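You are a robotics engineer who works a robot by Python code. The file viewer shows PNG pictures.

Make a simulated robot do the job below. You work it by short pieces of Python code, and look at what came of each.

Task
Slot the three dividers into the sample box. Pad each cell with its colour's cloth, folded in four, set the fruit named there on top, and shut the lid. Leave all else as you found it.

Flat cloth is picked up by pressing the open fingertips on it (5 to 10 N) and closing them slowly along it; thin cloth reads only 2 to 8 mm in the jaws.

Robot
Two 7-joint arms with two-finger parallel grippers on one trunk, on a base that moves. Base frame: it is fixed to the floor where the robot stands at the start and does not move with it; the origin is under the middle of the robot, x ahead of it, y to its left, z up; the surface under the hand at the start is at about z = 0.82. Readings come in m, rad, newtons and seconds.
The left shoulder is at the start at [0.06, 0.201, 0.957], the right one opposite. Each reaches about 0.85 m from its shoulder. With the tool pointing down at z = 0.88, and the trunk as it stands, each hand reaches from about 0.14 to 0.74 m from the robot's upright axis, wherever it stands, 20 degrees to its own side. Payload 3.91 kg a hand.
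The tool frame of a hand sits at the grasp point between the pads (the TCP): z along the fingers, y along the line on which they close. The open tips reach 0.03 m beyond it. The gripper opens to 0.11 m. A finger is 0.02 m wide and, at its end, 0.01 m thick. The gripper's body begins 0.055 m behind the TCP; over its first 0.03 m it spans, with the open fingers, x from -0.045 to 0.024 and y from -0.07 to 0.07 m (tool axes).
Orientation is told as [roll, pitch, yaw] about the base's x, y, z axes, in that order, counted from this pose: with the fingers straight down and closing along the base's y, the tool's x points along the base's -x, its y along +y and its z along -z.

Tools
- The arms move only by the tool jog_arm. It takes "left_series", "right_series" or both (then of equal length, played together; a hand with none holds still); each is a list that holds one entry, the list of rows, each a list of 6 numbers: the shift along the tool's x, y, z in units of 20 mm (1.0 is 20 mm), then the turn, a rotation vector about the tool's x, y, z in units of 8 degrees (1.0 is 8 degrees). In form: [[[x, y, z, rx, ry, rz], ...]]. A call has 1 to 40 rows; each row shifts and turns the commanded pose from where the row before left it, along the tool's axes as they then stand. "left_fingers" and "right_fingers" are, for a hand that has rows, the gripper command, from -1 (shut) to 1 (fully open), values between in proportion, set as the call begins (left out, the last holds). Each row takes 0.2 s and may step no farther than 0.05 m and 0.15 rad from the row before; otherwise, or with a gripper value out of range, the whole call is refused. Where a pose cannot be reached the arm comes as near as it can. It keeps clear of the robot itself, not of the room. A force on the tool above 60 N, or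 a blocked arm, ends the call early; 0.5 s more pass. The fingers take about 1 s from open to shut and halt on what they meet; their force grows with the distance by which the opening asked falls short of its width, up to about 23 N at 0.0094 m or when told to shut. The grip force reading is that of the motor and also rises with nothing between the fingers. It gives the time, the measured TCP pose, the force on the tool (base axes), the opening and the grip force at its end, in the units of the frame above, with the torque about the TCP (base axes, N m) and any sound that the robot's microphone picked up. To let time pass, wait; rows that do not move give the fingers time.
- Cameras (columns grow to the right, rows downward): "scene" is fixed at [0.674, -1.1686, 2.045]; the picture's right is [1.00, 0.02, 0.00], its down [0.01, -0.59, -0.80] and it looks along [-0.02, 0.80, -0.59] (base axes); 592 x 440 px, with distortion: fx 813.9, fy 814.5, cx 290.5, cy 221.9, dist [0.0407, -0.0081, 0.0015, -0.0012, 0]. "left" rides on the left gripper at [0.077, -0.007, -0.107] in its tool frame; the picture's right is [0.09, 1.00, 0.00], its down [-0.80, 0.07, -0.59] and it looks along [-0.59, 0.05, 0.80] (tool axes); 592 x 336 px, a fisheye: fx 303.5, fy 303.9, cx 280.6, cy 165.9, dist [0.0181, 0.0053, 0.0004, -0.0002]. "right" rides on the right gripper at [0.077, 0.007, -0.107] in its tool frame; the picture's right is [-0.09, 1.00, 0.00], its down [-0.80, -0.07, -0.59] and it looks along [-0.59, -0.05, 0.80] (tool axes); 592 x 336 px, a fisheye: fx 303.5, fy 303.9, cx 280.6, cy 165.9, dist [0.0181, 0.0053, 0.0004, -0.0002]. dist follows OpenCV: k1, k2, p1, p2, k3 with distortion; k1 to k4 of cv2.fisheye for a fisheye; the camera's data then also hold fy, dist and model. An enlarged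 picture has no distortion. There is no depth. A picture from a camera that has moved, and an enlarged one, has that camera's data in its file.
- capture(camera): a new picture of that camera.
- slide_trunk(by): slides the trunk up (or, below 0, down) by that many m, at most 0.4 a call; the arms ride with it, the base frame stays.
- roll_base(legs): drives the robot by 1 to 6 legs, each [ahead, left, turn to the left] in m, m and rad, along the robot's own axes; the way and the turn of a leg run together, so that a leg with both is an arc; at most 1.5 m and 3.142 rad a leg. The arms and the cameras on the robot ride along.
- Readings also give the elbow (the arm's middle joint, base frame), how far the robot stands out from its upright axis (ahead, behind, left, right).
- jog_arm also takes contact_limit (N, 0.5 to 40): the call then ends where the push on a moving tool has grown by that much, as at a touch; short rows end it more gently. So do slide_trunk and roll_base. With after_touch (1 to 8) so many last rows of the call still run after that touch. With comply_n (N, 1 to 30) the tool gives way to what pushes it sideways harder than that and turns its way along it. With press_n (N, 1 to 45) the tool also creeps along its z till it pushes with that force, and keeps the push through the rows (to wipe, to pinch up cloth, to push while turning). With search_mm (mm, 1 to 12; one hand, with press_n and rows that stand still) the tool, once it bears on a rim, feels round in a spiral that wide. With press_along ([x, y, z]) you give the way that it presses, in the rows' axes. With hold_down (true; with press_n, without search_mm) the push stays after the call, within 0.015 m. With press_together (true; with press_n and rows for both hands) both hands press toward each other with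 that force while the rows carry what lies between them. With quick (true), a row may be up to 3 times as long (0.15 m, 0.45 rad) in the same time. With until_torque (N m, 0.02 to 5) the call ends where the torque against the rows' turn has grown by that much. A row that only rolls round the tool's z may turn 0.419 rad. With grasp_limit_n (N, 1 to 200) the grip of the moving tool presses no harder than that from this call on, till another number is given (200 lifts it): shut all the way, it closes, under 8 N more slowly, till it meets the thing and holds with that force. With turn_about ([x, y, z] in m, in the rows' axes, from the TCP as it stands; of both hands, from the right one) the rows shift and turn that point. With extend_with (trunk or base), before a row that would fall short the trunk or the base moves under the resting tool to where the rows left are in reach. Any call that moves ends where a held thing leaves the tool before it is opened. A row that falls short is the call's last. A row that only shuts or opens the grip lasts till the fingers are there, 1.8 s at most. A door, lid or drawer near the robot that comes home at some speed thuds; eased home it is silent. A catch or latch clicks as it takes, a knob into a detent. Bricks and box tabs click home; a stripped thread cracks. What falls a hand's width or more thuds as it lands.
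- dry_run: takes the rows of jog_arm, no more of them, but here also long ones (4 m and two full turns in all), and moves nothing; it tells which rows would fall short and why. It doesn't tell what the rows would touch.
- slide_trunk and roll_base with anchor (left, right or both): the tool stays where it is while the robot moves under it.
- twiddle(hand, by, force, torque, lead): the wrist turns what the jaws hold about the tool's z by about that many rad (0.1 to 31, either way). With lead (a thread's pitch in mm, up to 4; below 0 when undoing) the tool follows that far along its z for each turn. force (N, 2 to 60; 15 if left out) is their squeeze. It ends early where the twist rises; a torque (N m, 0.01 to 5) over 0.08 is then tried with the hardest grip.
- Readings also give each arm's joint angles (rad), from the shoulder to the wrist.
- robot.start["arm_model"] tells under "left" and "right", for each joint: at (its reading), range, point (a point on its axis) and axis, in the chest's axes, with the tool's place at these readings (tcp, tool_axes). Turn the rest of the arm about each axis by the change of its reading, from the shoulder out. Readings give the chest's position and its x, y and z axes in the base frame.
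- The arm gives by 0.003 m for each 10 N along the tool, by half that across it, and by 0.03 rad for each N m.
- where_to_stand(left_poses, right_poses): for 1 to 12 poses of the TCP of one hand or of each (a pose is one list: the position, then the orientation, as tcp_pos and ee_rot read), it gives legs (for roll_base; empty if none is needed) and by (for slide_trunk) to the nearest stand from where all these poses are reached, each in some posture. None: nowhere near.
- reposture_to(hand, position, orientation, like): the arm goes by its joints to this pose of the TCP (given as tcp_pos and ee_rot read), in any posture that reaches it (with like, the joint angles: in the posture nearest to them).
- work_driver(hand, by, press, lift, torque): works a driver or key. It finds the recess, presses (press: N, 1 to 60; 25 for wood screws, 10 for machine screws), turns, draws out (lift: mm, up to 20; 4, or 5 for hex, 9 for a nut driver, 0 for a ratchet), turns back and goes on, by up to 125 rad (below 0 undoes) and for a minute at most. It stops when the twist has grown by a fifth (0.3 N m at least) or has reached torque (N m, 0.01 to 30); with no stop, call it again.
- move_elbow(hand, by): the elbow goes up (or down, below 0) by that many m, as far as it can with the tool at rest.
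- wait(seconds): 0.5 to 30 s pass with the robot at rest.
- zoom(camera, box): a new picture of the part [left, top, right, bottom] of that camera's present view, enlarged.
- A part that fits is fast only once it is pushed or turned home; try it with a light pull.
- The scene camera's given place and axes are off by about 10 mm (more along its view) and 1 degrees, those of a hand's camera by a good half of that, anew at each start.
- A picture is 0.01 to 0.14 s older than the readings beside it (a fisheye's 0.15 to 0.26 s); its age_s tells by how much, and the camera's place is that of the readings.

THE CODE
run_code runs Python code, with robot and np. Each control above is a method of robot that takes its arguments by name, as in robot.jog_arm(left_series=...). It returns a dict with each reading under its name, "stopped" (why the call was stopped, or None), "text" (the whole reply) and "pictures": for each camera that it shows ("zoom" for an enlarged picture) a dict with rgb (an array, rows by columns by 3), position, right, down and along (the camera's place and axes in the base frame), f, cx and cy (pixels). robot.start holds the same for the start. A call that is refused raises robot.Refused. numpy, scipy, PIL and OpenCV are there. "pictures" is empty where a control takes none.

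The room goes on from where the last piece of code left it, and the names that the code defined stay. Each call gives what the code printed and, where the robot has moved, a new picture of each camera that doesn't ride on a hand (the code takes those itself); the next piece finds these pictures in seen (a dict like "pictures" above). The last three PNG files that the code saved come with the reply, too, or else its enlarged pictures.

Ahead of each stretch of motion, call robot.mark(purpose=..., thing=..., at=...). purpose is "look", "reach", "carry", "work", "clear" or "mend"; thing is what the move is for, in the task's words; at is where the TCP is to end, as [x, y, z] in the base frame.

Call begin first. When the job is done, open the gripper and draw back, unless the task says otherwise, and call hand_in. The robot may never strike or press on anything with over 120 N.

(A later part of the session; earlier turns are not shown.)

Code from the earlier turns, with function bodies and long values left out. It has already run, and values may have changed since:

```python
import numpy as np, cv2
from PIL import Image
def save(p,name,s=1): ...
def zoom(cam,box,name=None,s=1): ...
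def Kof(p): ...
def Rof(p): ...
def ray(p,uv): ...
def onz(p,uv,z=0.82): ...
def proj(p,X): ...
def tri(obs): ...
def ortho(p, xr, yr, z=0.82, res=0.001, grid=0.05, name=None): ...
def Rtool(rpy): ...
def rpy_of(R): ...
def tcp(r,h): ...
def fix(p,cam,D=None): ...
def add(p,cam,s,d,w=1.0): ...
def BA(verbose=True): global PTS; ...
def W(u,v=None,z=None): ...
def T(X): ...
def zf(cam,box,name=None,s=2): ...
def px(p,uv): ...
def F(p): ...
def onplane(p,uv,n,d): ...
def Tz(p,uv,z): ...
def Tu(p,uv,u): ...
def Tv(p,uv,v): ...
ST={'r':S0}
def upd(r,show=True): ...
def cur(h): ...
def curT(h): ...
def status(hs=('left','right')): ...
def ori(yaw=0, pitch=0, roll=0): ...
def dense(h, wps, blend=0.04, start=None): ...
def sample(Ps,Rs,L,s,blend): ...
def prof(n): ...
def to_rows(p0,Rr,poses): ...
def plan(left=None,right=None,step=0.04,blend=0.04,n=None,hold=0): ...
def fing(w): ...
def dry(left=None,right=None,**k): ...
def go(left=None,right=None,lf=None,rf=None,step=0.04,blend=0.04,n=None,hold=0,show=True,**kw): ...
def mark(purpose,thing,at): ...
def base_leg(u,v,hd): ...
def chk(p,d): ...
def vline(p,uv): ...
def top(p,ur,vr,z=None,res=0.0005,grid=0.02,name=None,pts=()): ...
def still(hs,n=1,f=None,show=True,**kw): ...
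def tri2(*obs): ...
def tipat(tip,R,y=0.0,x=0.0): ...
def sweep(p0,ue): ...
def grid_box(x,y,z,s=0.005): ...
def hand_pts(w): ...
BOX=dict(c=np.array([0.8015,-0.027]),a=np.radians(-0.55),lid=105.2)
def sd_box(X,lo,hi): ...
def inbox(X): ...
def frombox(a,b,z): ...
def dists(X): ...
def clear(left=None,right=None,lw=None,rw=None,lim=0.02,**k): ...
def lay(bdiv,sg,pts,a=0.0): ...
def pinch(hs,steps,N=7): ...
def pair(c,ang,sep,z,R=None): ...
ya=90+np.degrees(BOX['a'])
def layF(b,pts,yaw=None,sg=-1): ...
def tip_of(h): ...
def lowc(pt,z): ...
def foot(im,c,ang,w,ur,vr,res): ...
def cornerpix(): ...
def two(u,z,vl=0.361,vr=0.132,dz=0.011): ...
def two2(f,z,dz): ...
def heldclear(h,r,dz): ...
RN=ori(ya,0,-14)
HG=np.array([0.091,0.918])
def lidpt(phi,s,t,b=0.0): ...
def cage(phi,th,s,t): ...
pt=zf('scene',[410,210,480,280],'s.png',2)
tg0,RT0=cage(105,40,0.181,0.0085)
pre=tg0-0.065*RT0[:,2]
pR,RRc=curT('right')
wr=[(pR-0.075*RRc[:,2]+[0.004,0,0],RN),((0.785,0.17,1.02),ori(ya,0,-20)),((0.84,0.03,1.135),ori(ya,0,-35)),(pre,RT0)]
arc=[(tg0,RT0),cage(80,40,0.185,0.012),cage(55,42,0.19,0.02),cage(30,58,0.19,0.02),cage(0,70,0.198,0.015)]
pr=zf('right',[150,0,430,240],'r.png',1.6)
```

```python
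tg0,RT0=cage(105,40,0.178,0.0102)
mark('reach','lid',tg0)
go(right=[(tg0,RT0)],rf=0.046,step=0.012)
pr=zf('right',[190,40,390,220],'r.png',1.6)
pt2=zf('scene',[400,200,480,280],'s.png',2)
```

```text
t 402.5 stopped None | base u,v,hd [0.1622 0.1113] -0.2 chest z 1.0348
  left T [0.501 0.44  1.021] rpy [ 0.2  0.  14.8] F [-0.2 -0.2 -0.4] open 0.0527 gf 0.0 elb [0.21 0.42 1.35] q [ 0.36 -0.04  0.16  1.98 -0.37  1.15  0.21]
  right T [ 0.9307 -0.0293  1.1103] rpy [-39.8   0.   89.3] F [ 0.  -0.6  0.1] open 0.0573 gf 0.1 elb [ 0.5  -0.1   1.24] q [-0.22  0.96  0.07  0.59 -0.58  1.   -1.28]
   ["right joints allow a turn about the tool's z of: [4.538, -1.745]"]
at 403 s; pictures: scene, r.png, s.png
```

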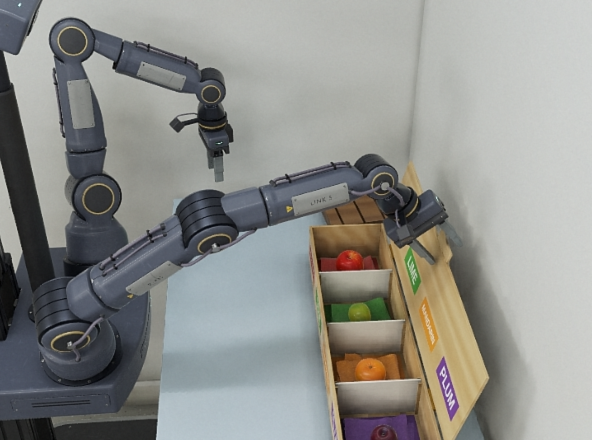

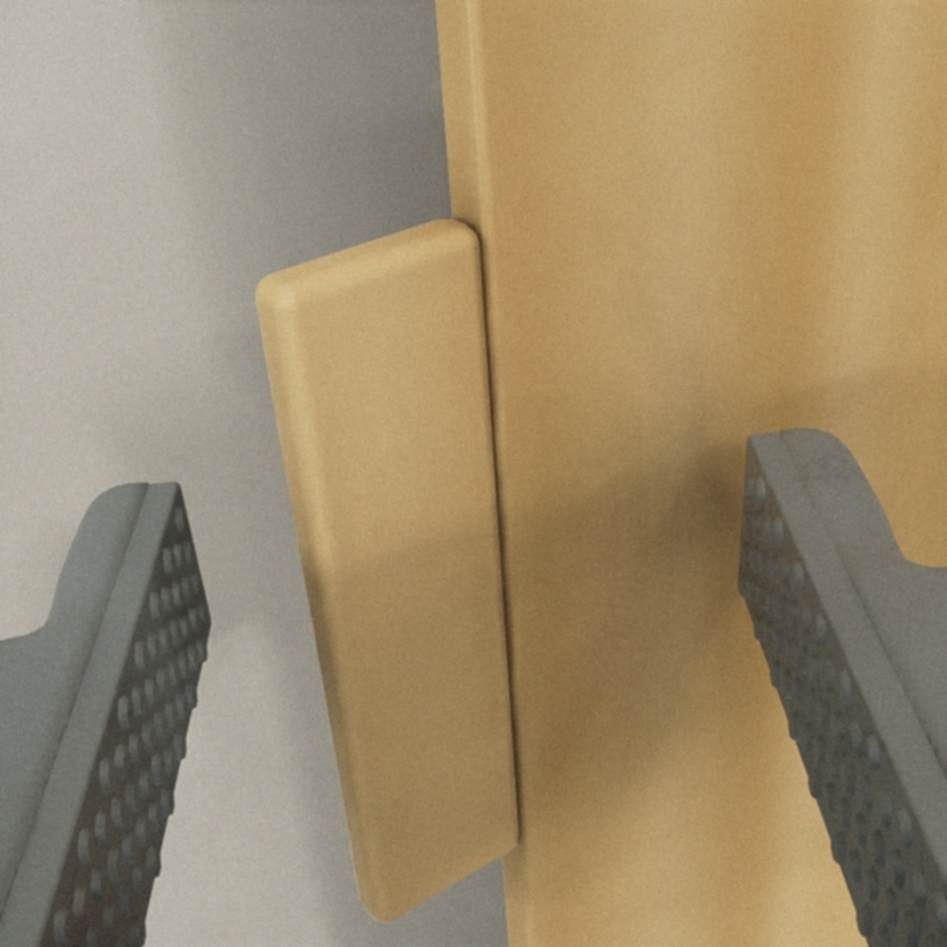

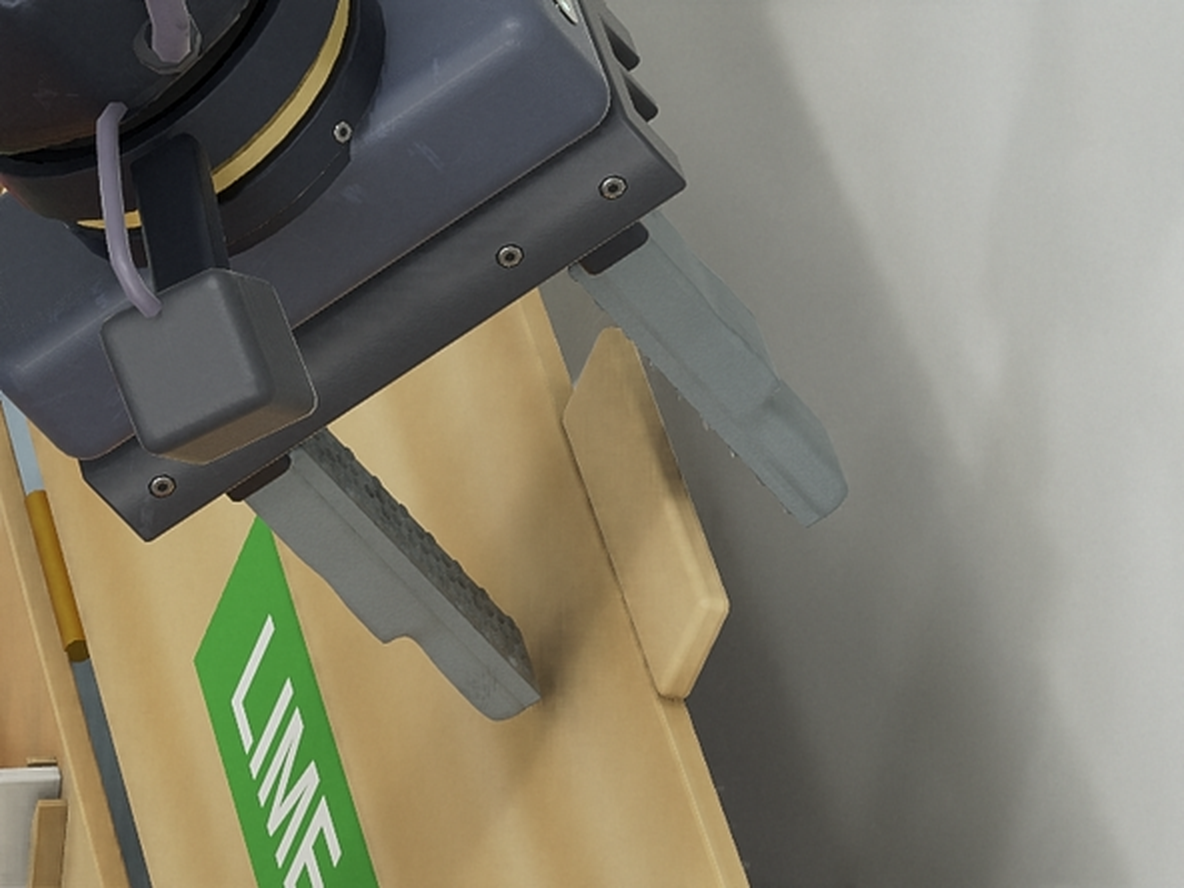

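```python
arc1=[cage(98,40,0.179,0.012),cage(90,40,0.1799,0.0142),cage(80,40,0.1807,0.016),cage(70,40,0.1813,0.0174)]
mark('work','lid',arc1[-1][0])
still(['right'],1,f=0.038)
pr0=zf('right',[190,40,390,220],'r0.png',1.6)
go(right=arc1,step=0.012,blend=0.012)
pr=zf('right',[190,40,390,220],'r.png',1.6)
pt2=zf('scene',[330,190,450,310],'s.png',2)
```

```text
t 403.7 stopped None | base u,v,hd [0.1622 0.1113] -0.2 chest z 1.0348
  left T [0.501 0.44  1.021] rpy [ 0.2  0.1 14.8] F [-0.2 -0.2 -0.6] open 0.0527 gf 0.1 elb [0.21 0.42 1.35] q [ 0.36 -0.04  0.16  1.98 -0.37  1.15  0.21]
  right T [ 0.9302 -0.0286  1.1101] rpy [-39.6   0.1  89.3] F [-1.4 -0.3  0.2] open 0.0377 gf 0.5 elb [ 0.5  -0.1   1.24] q [-0.22  0.96  0.06  0.59 -0.58  1.   -1.28]
   ["right joints allow a turn about the tool's z of: [4.538, -1.745]"]
t 406.2 stopped None | base u,v,hd [0.1622 0.1113] -0.2 chest z 1.0348
  left T [0.5009 0.4399 1.0211] rpy [ 0.2  0.1 14.8] F [-0.2 -0.2 -0.5] open 0.0527 gf 0.2 elb [0.21 0.42 1.35] q [ 0.36 -0.04  0.16  1.98 -0.37  1.15  0.21]
  right T [ 0.8291 -0.0275  1.1169] rpy [-40.3  -0.3  89.3] F [-0.1 -0.4 -0.4] open 0.0375 gf 0.5 elb [ 0.4  -0.13  1.32] q [-0.3   0.59 -0.01  1.23 -0.66  0.79 -1.05]
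   ["right joints allow a turn about the tool's z of: [4.887, -2.094]"]
at 406 s; pictures: scene, r0.png, r.png, s.png
```

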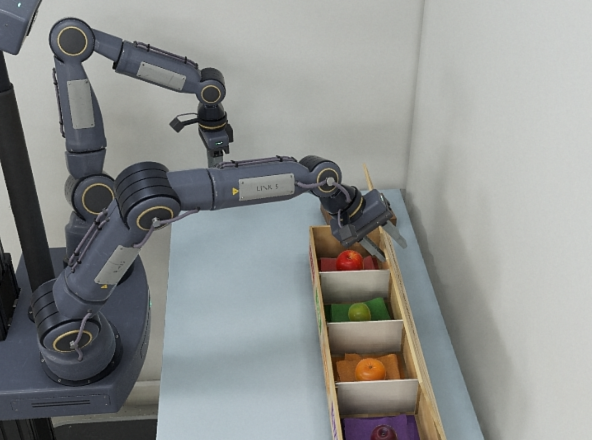

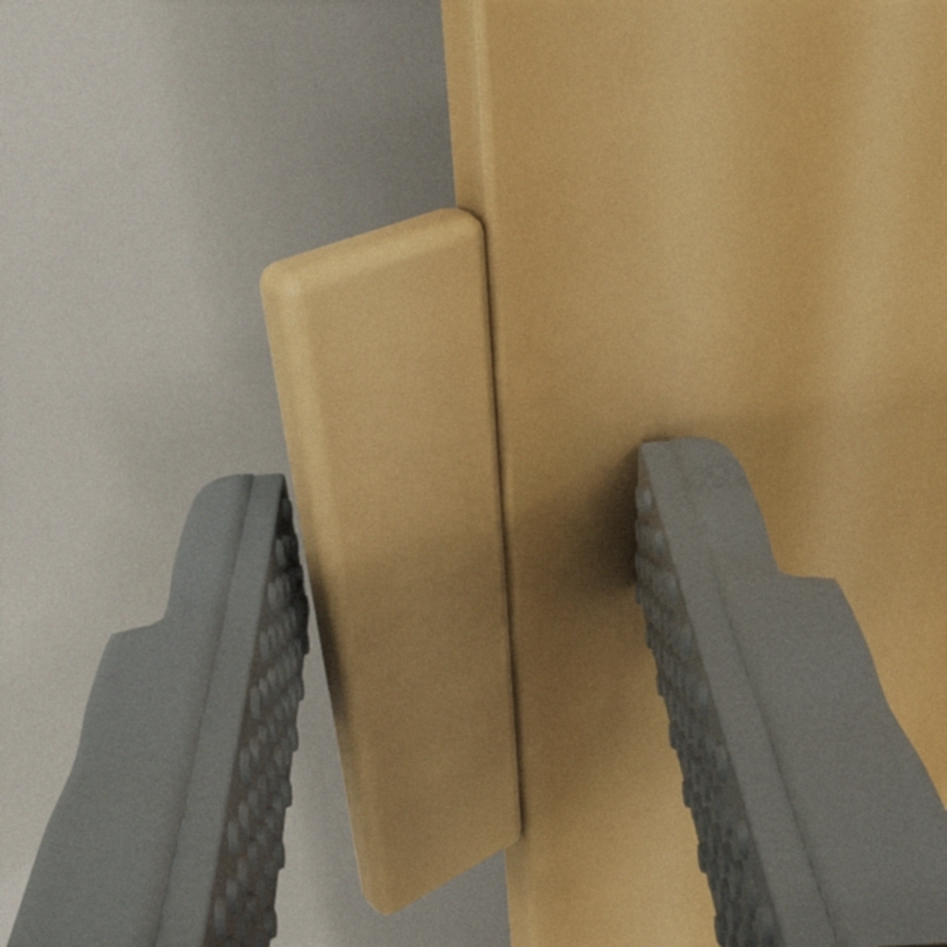

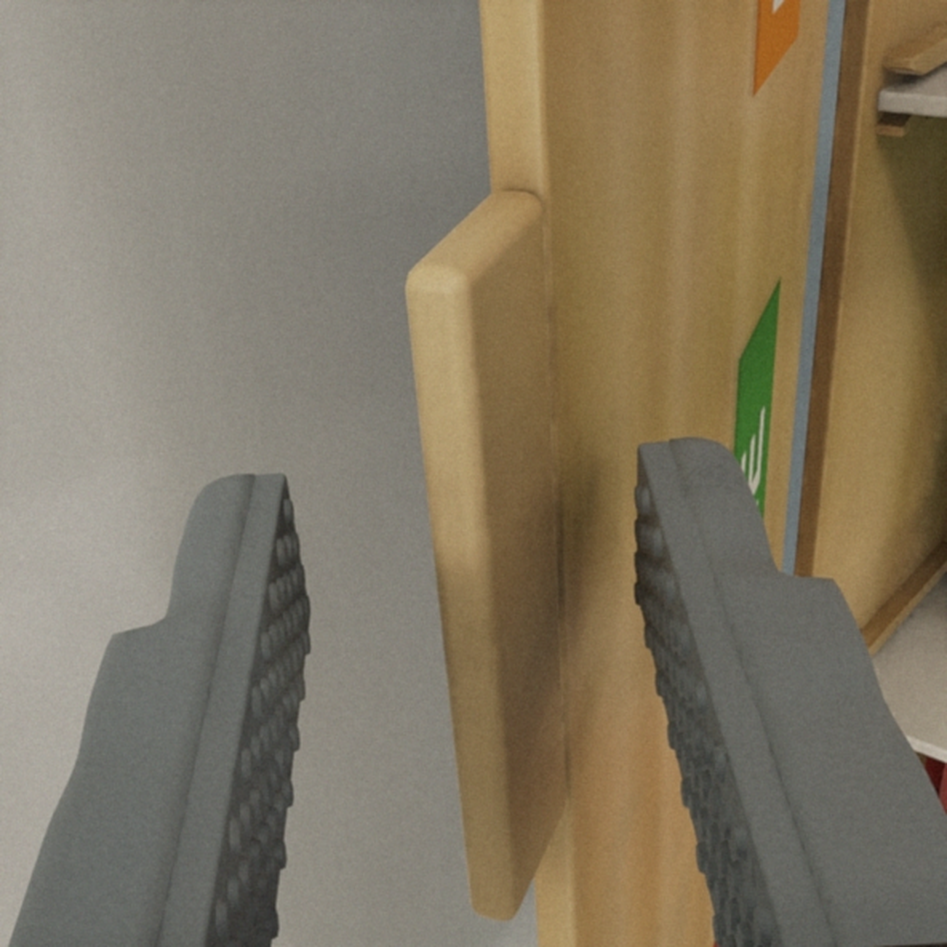

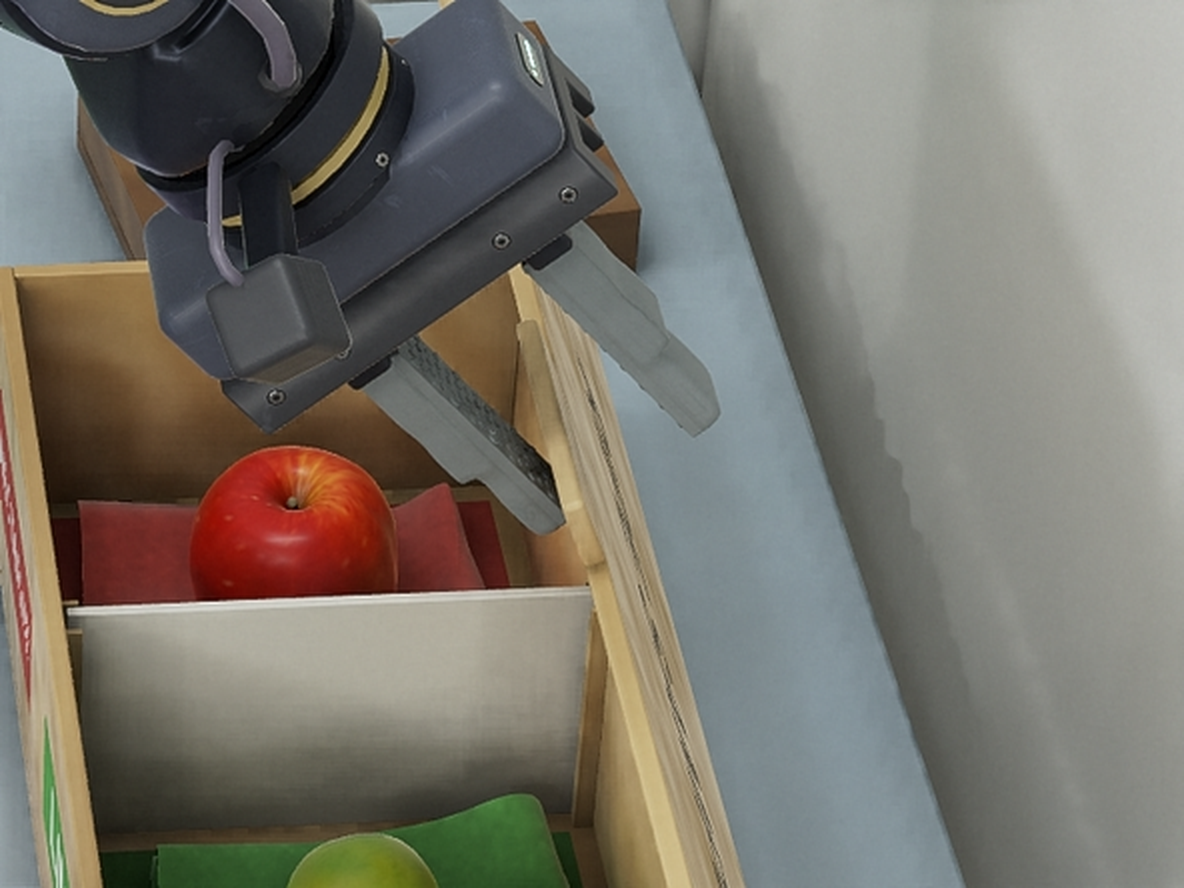

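```python
arc2=[cage(60,41,0.1815,0.018),cage(50,43,0.1816,0.0185),cage(40,48,0.1823,0.0178),cage(30,54,0.1832,0.0166),cage(20,61,0.1845,0.0157),cage(12,66,0.1855,0.0152),cage(5,70,0.1857,0.0146)]
arc3=[cage(0,72,0.1855,0.0140),cage(-2.0,72,0.1855,0.0140)]
BOX['lid']=105
res=clear(right=arc2+arc3,rw=0.0375,lim=0.03,blend=0.012); dry(right=arc2+arc3,step=0.014,blend=0.012)
assert res['right']['front'][0]>0.007
mark('work','lid',arc3[0][0])
go(right=arc2,step=0.014,blend=0.012)
pr=zf('right',[190,40,390,220],'r.png',1.6)
pt2=zf('scene',[250,260,370,380],'s.png',2)
```

```text
right {'front': (0.012, 0.91), 'div': (0.0183, 0.93)}
hand-hand 0.357
20 rows: every row is in reach
t 410.4 stopped None | base u,v,hd [0.1622 0.1113] -0.2 chest z 1.0348
  left T [0.5011 0.4399 1.021 ] rpy [ 0.2  0.  14.8] F [-0.1 -0.1 -0.6] open 0.0527 gf 0.0 elb [0.21 0.42 1.35] q [ 0.36 -0.04  0.16  1.98 -0.37  1.15  0.21]
  right T [ 0.6819 -0.0255  0.9584] rpy [-69.7   0.3  89.3] F [ 0.1 -1.6 -1.8] open 0.038 gf 0.6 elb [ 0.41 -0.11  1.32] q [-0.39  0.63 -0.18  2.28 -2.75  0.98  1.2 ]
   ["right joints allow a turn about the tool's z of: [3.142, -4.538]"]
at 410 s; pictures: scene, r.png, s.png
```

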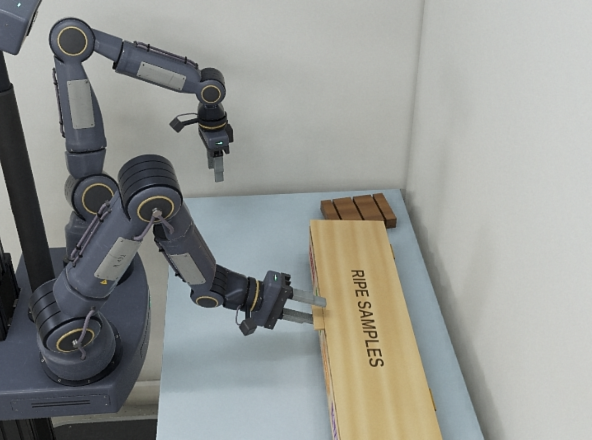

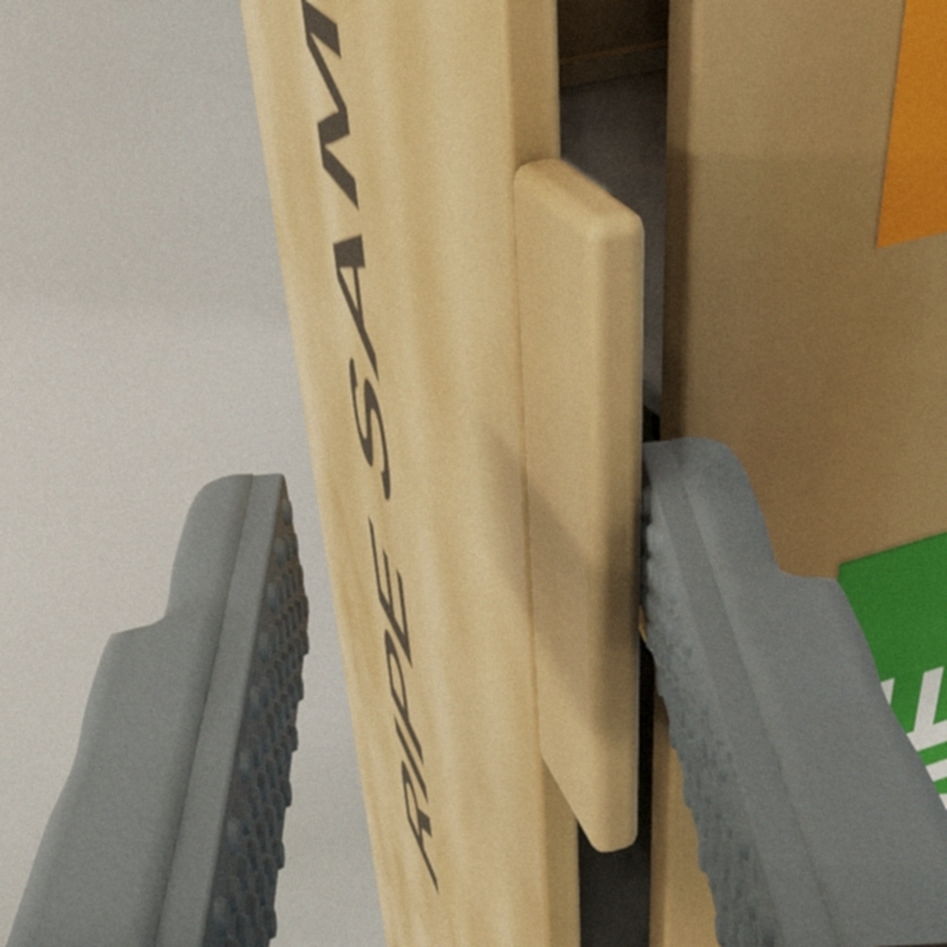

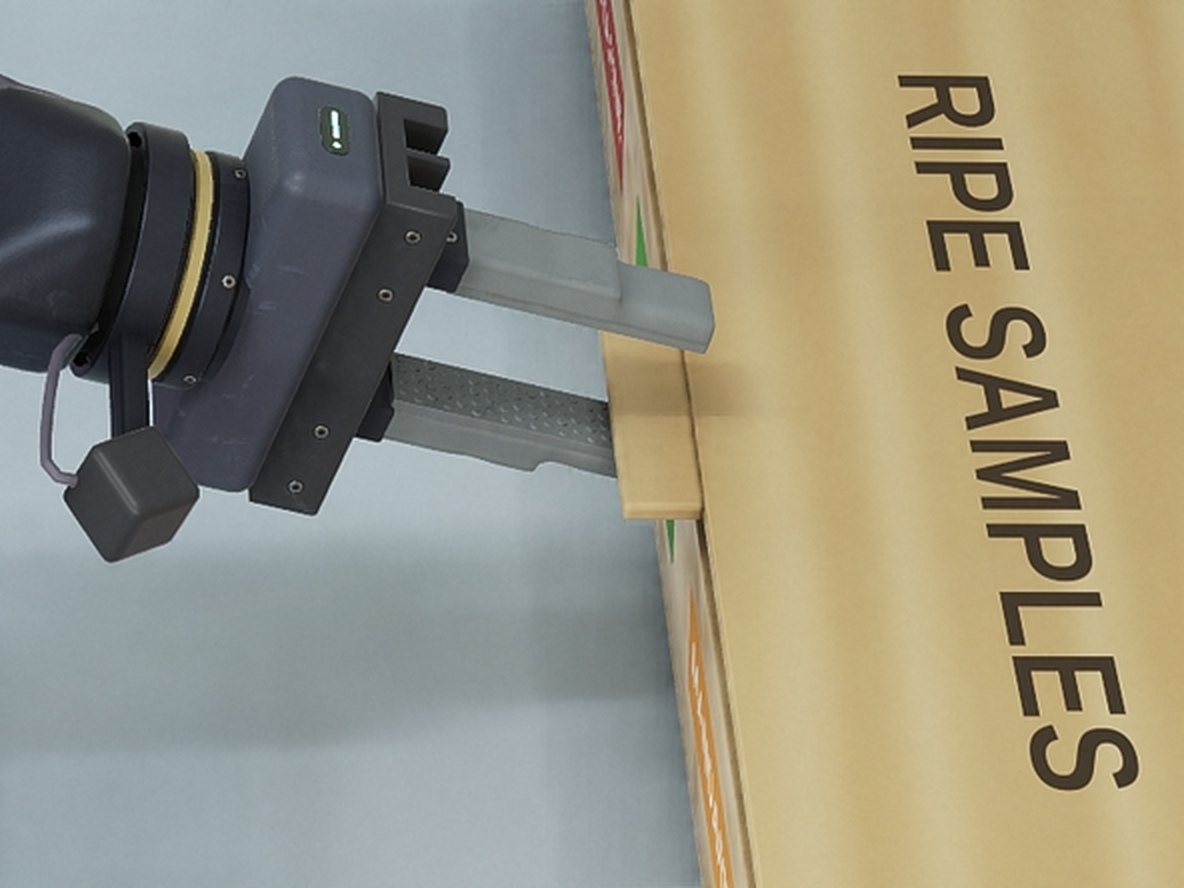

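```python
arc3=[cage(0,70,0.1852,0.0135),cage(-2.3,70,0.1852,0.0135)]
res=clear(right=arc3,rw=0.038,lim=0.03,blend=0.004); dry(right=arc3,step=0.003,blend=0.004)
assert res['right']['front'][0]>0.007
go(right=arc3,step=0.003,blend=0.004)
print(ST['r']['text'][-400:])
pr=zf('right',[150,0,430,260],'r.png',1.6)
pt2=zf('scene',[250,260,370,380],'s.png',2)
```

```text
right {'front': (0.0123, 0.2), 'div': (0.0186, 0.4)}
hand-hand 0.357
10 rows: every row is in reach
t 412.6 stopped None | base u,v,hd [0.1622 0.1113] -0.2 chest z 1.0348
  left T [0.501 0.44  1.021] rpy [ 0.2  0.  14.8] F [-0.1 -0.2 -0.5] open 0.0527 gf 0.1 elb [0.21 0.42 1.35] q [ 0.36 -0.03  0.16  1.98 -0.37  1.15  0.21]
  right T [ 0.6798 -0.0256  0.9347] rpy [-70.2  -0.2  89.4] F [ 0.4 -1.   0. ] open 0.0375 gf 0.1 elb [ 0.43 -0.11  1.3 ] q [-0.35  0.71 -0.17  2.28 -2.81  1.07  1.26]
   ["right joints allow a turn about the tool's z of: [2.793, -4.538]"]
4, -0.169, 2.285, -2.808, 1.072, 1.264]
right_elbow: [0.441, -0.064, 1.301]
right joints allow a turn about the tool's z of: [2.793, -4.538]
trunk travel left (down, up): [-0.479, 0.111]
robot x, y, heading: [0.1504, 0.1268, 0.096]
stands out: [0.55, 0.29, 0.39, 0.29]
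chest position: [0.1545, 0.1274, 1.0348]
chest axes: [[0.9954, 0.0962, -0.0014], [-0.0962, 0.9954, -0.0005], [0.0014, 0.0006, 1.0]]
at 413 s; pictures: scene, r.png, s.png
```

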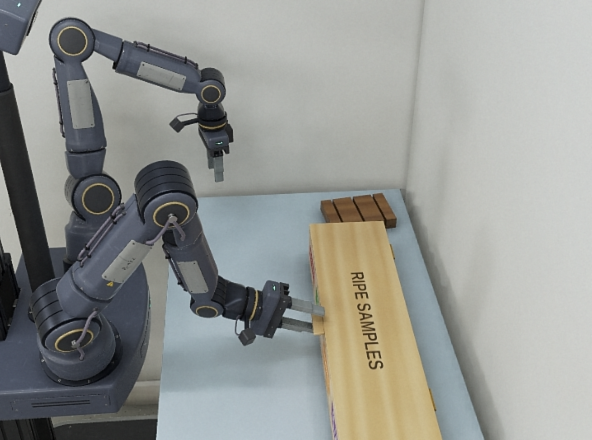

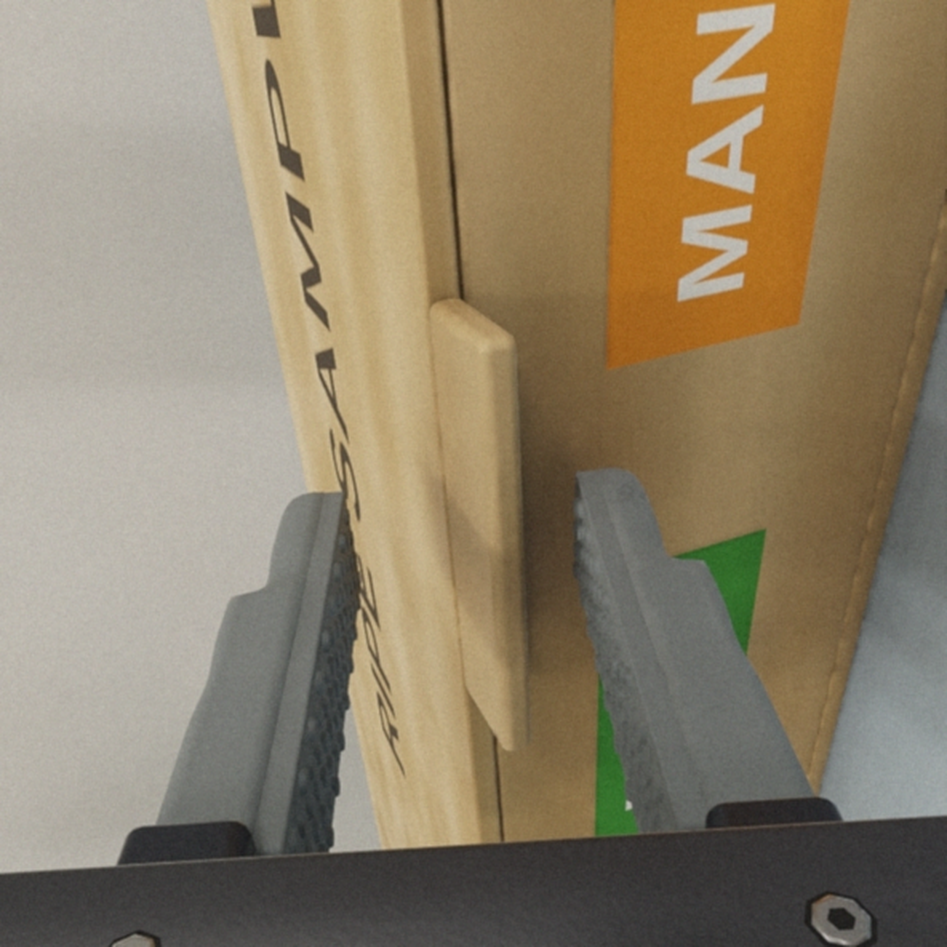

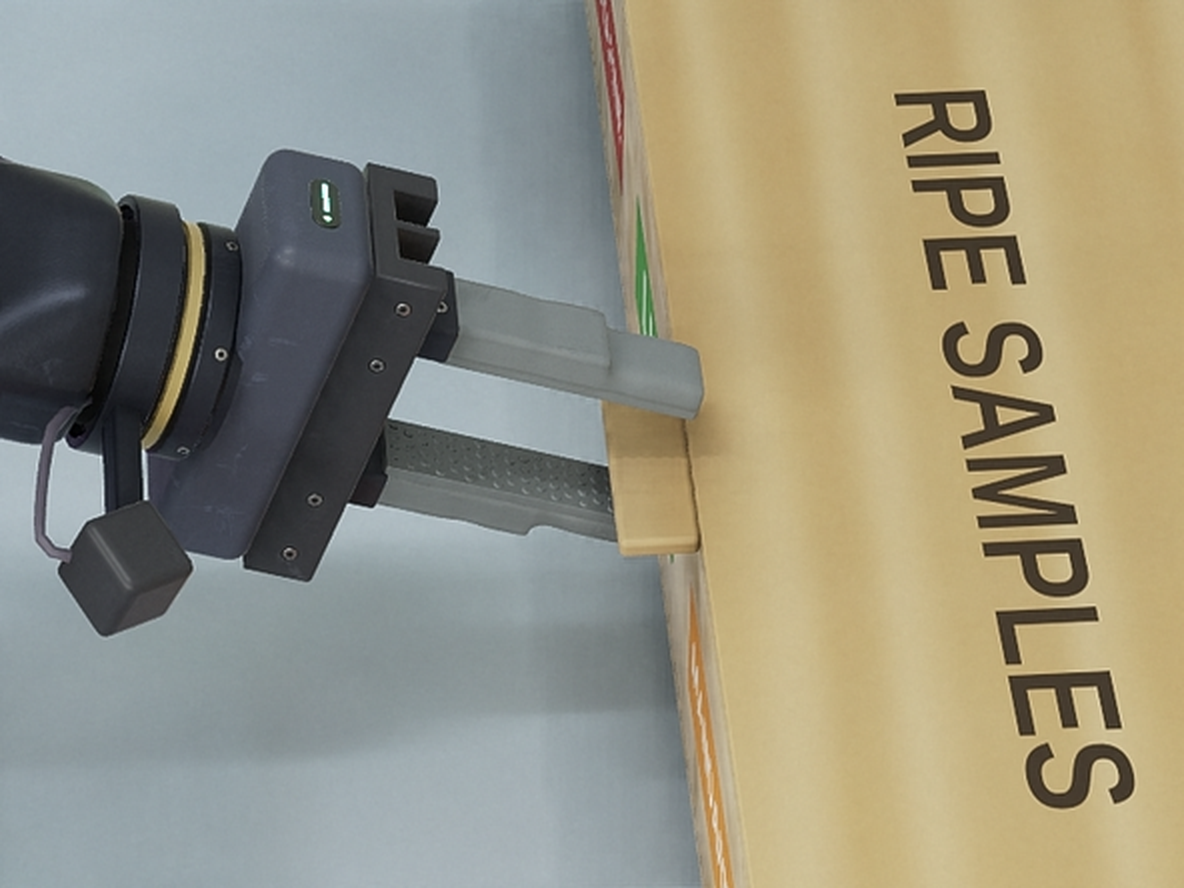

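```python
BOX['lid']=0
pR,RRc=curT('right')
wr=[(pR+[-0.045,0,0.008],RRc),((0.59,-0.04,1.02),ori(ya,0,-58))]
res=clear(right=wr,rw=0.08,lim=0.03); dry(right=wr,step=0.025)
assert min(v[0] for v in res['right'].values())>0.005
mark('clear','lid',wr[-1][0])
go(right=wr,rf=0.08,step=0.025,grasp_limit_n=200)
pr=zf('right',[0,0,592,336],'r.png',1.6)
pl=zf('left',[0,0,592,336],'l.png',1.6)
pt2=zf('scene',[240,170,500,440],'s.png',2)
```

```text
right {'front': (0.0221, 0.0), 'div': (0.0282, 0.0), 'lid': (0.0276, 0.0)}
hand-hand 0.359
8 rows: every row is in reach
t 414.7 stopped None | base u,v,hd [0.1622 0.1113] -0.2 chest z 1.0346
  left T [0.501  0.4398 1.0211] rpy [ 0.2  0.1 14.8] F [-0.2 -0.1 -0.3] open 0.0527 gf 0.1 elb [0.22 0.42 1.35] q [ 0.36 -0.03  0.16  1.98 -0.38  1.15  0.21]
  right T [ 0.5892 -0.0398  1.0199] rpy [-58.1  -0.1  89.2] F [ 0.3 -0.7 -0.1] open 0.0805 gf 0.0 elb [ 0.26 -0.18  1.36] q [-0.6   0.13 -0.2   2.46 -2.17  0.64  0.67]
   ["right joints allow a turn about the tool's z of: [2.269, -3.665]"]
at 415 s; pictures: scene, r.png, l.png, s.png
```

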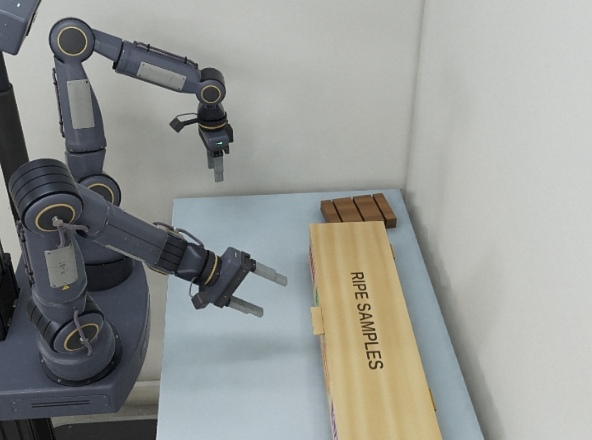

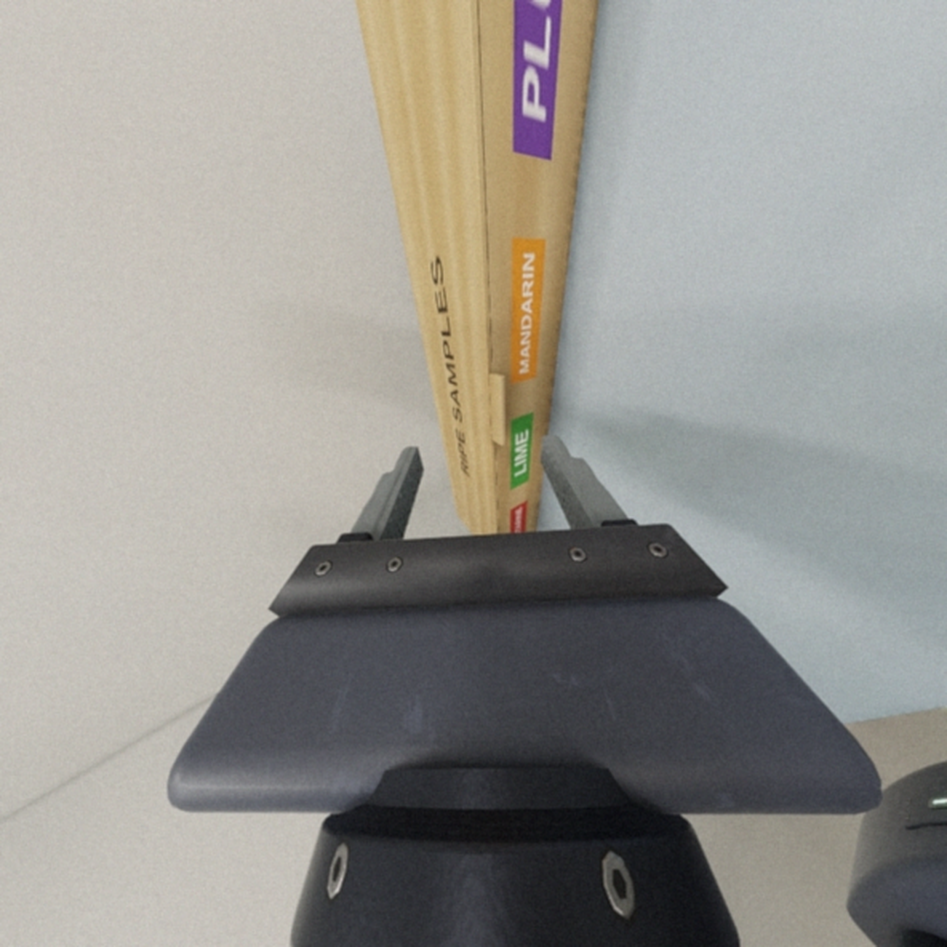

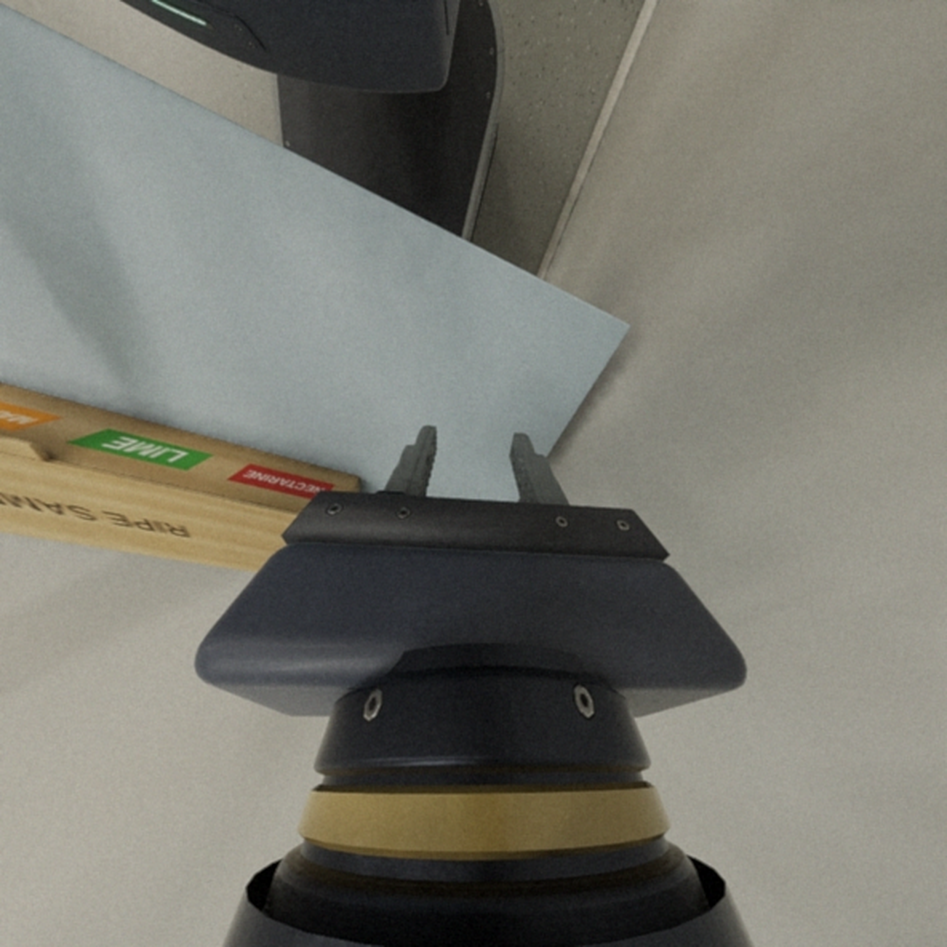

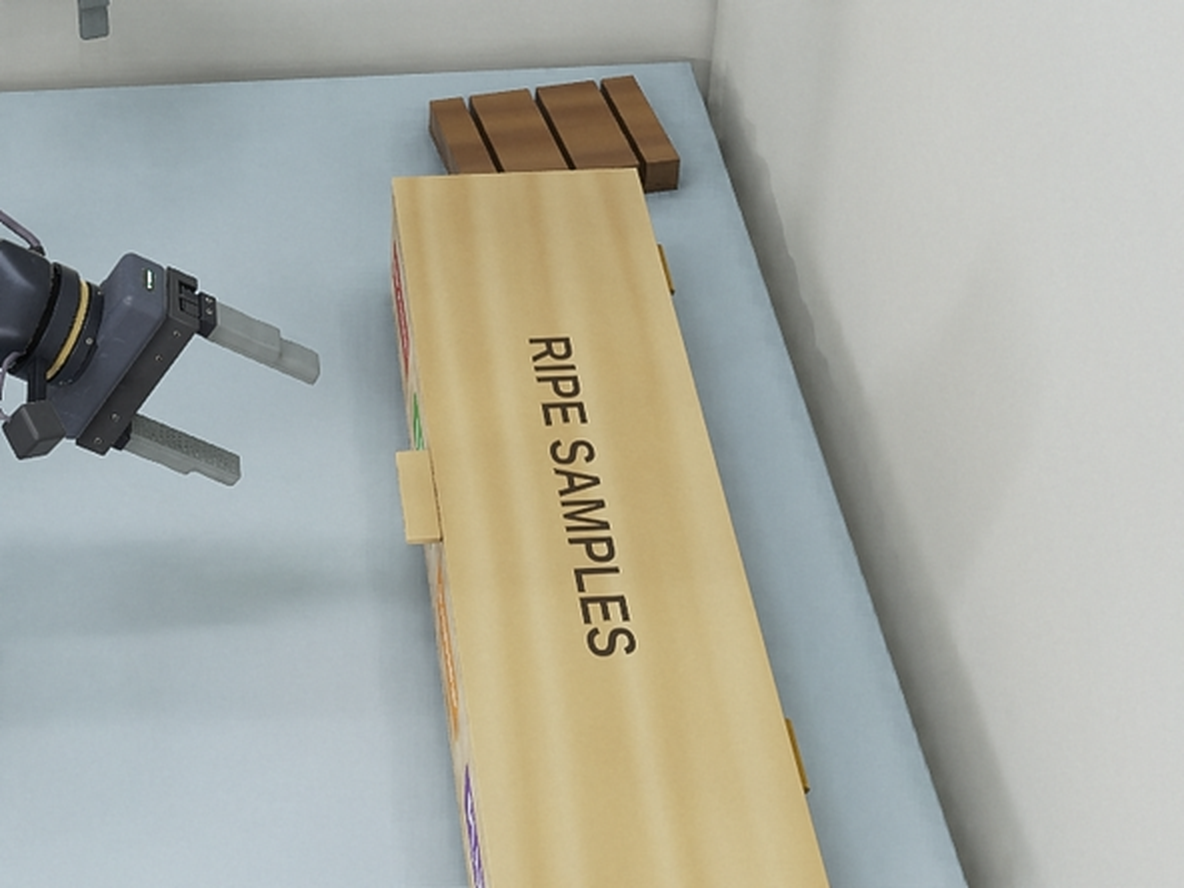

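```python
a=robot.start['pictures']['scene']['rgb']; b_=robot.capture(camera='scene')['pictures']['scene']['rgb']
Image.fromarray(np.hstack([a,b_])).resize((1776,660),Image.BICUBIC).save('cmp.png')
```

```text
at 415 s; pictures: cmp.png
```

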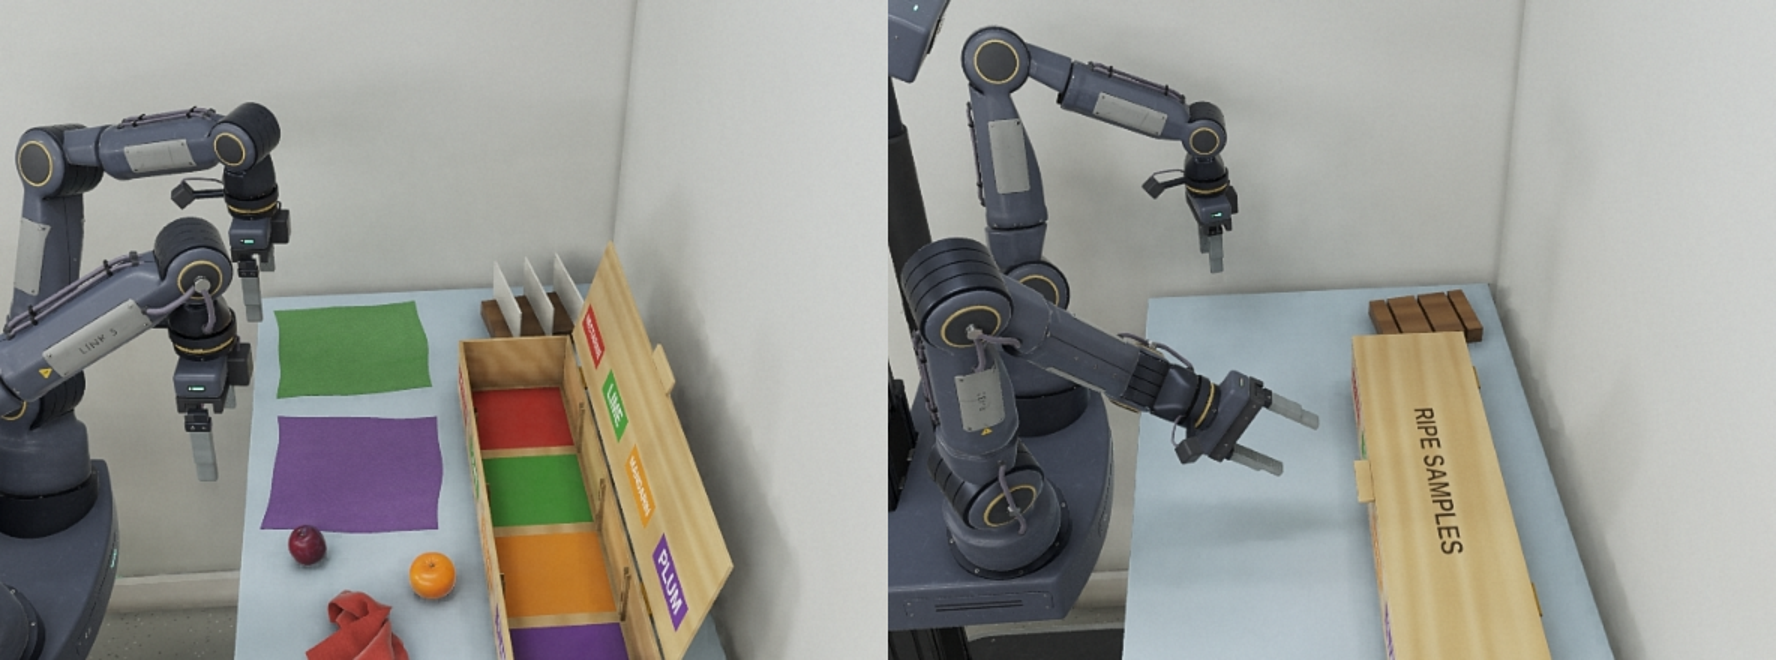

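Request:
hand_in()

```text
Handed in.
```

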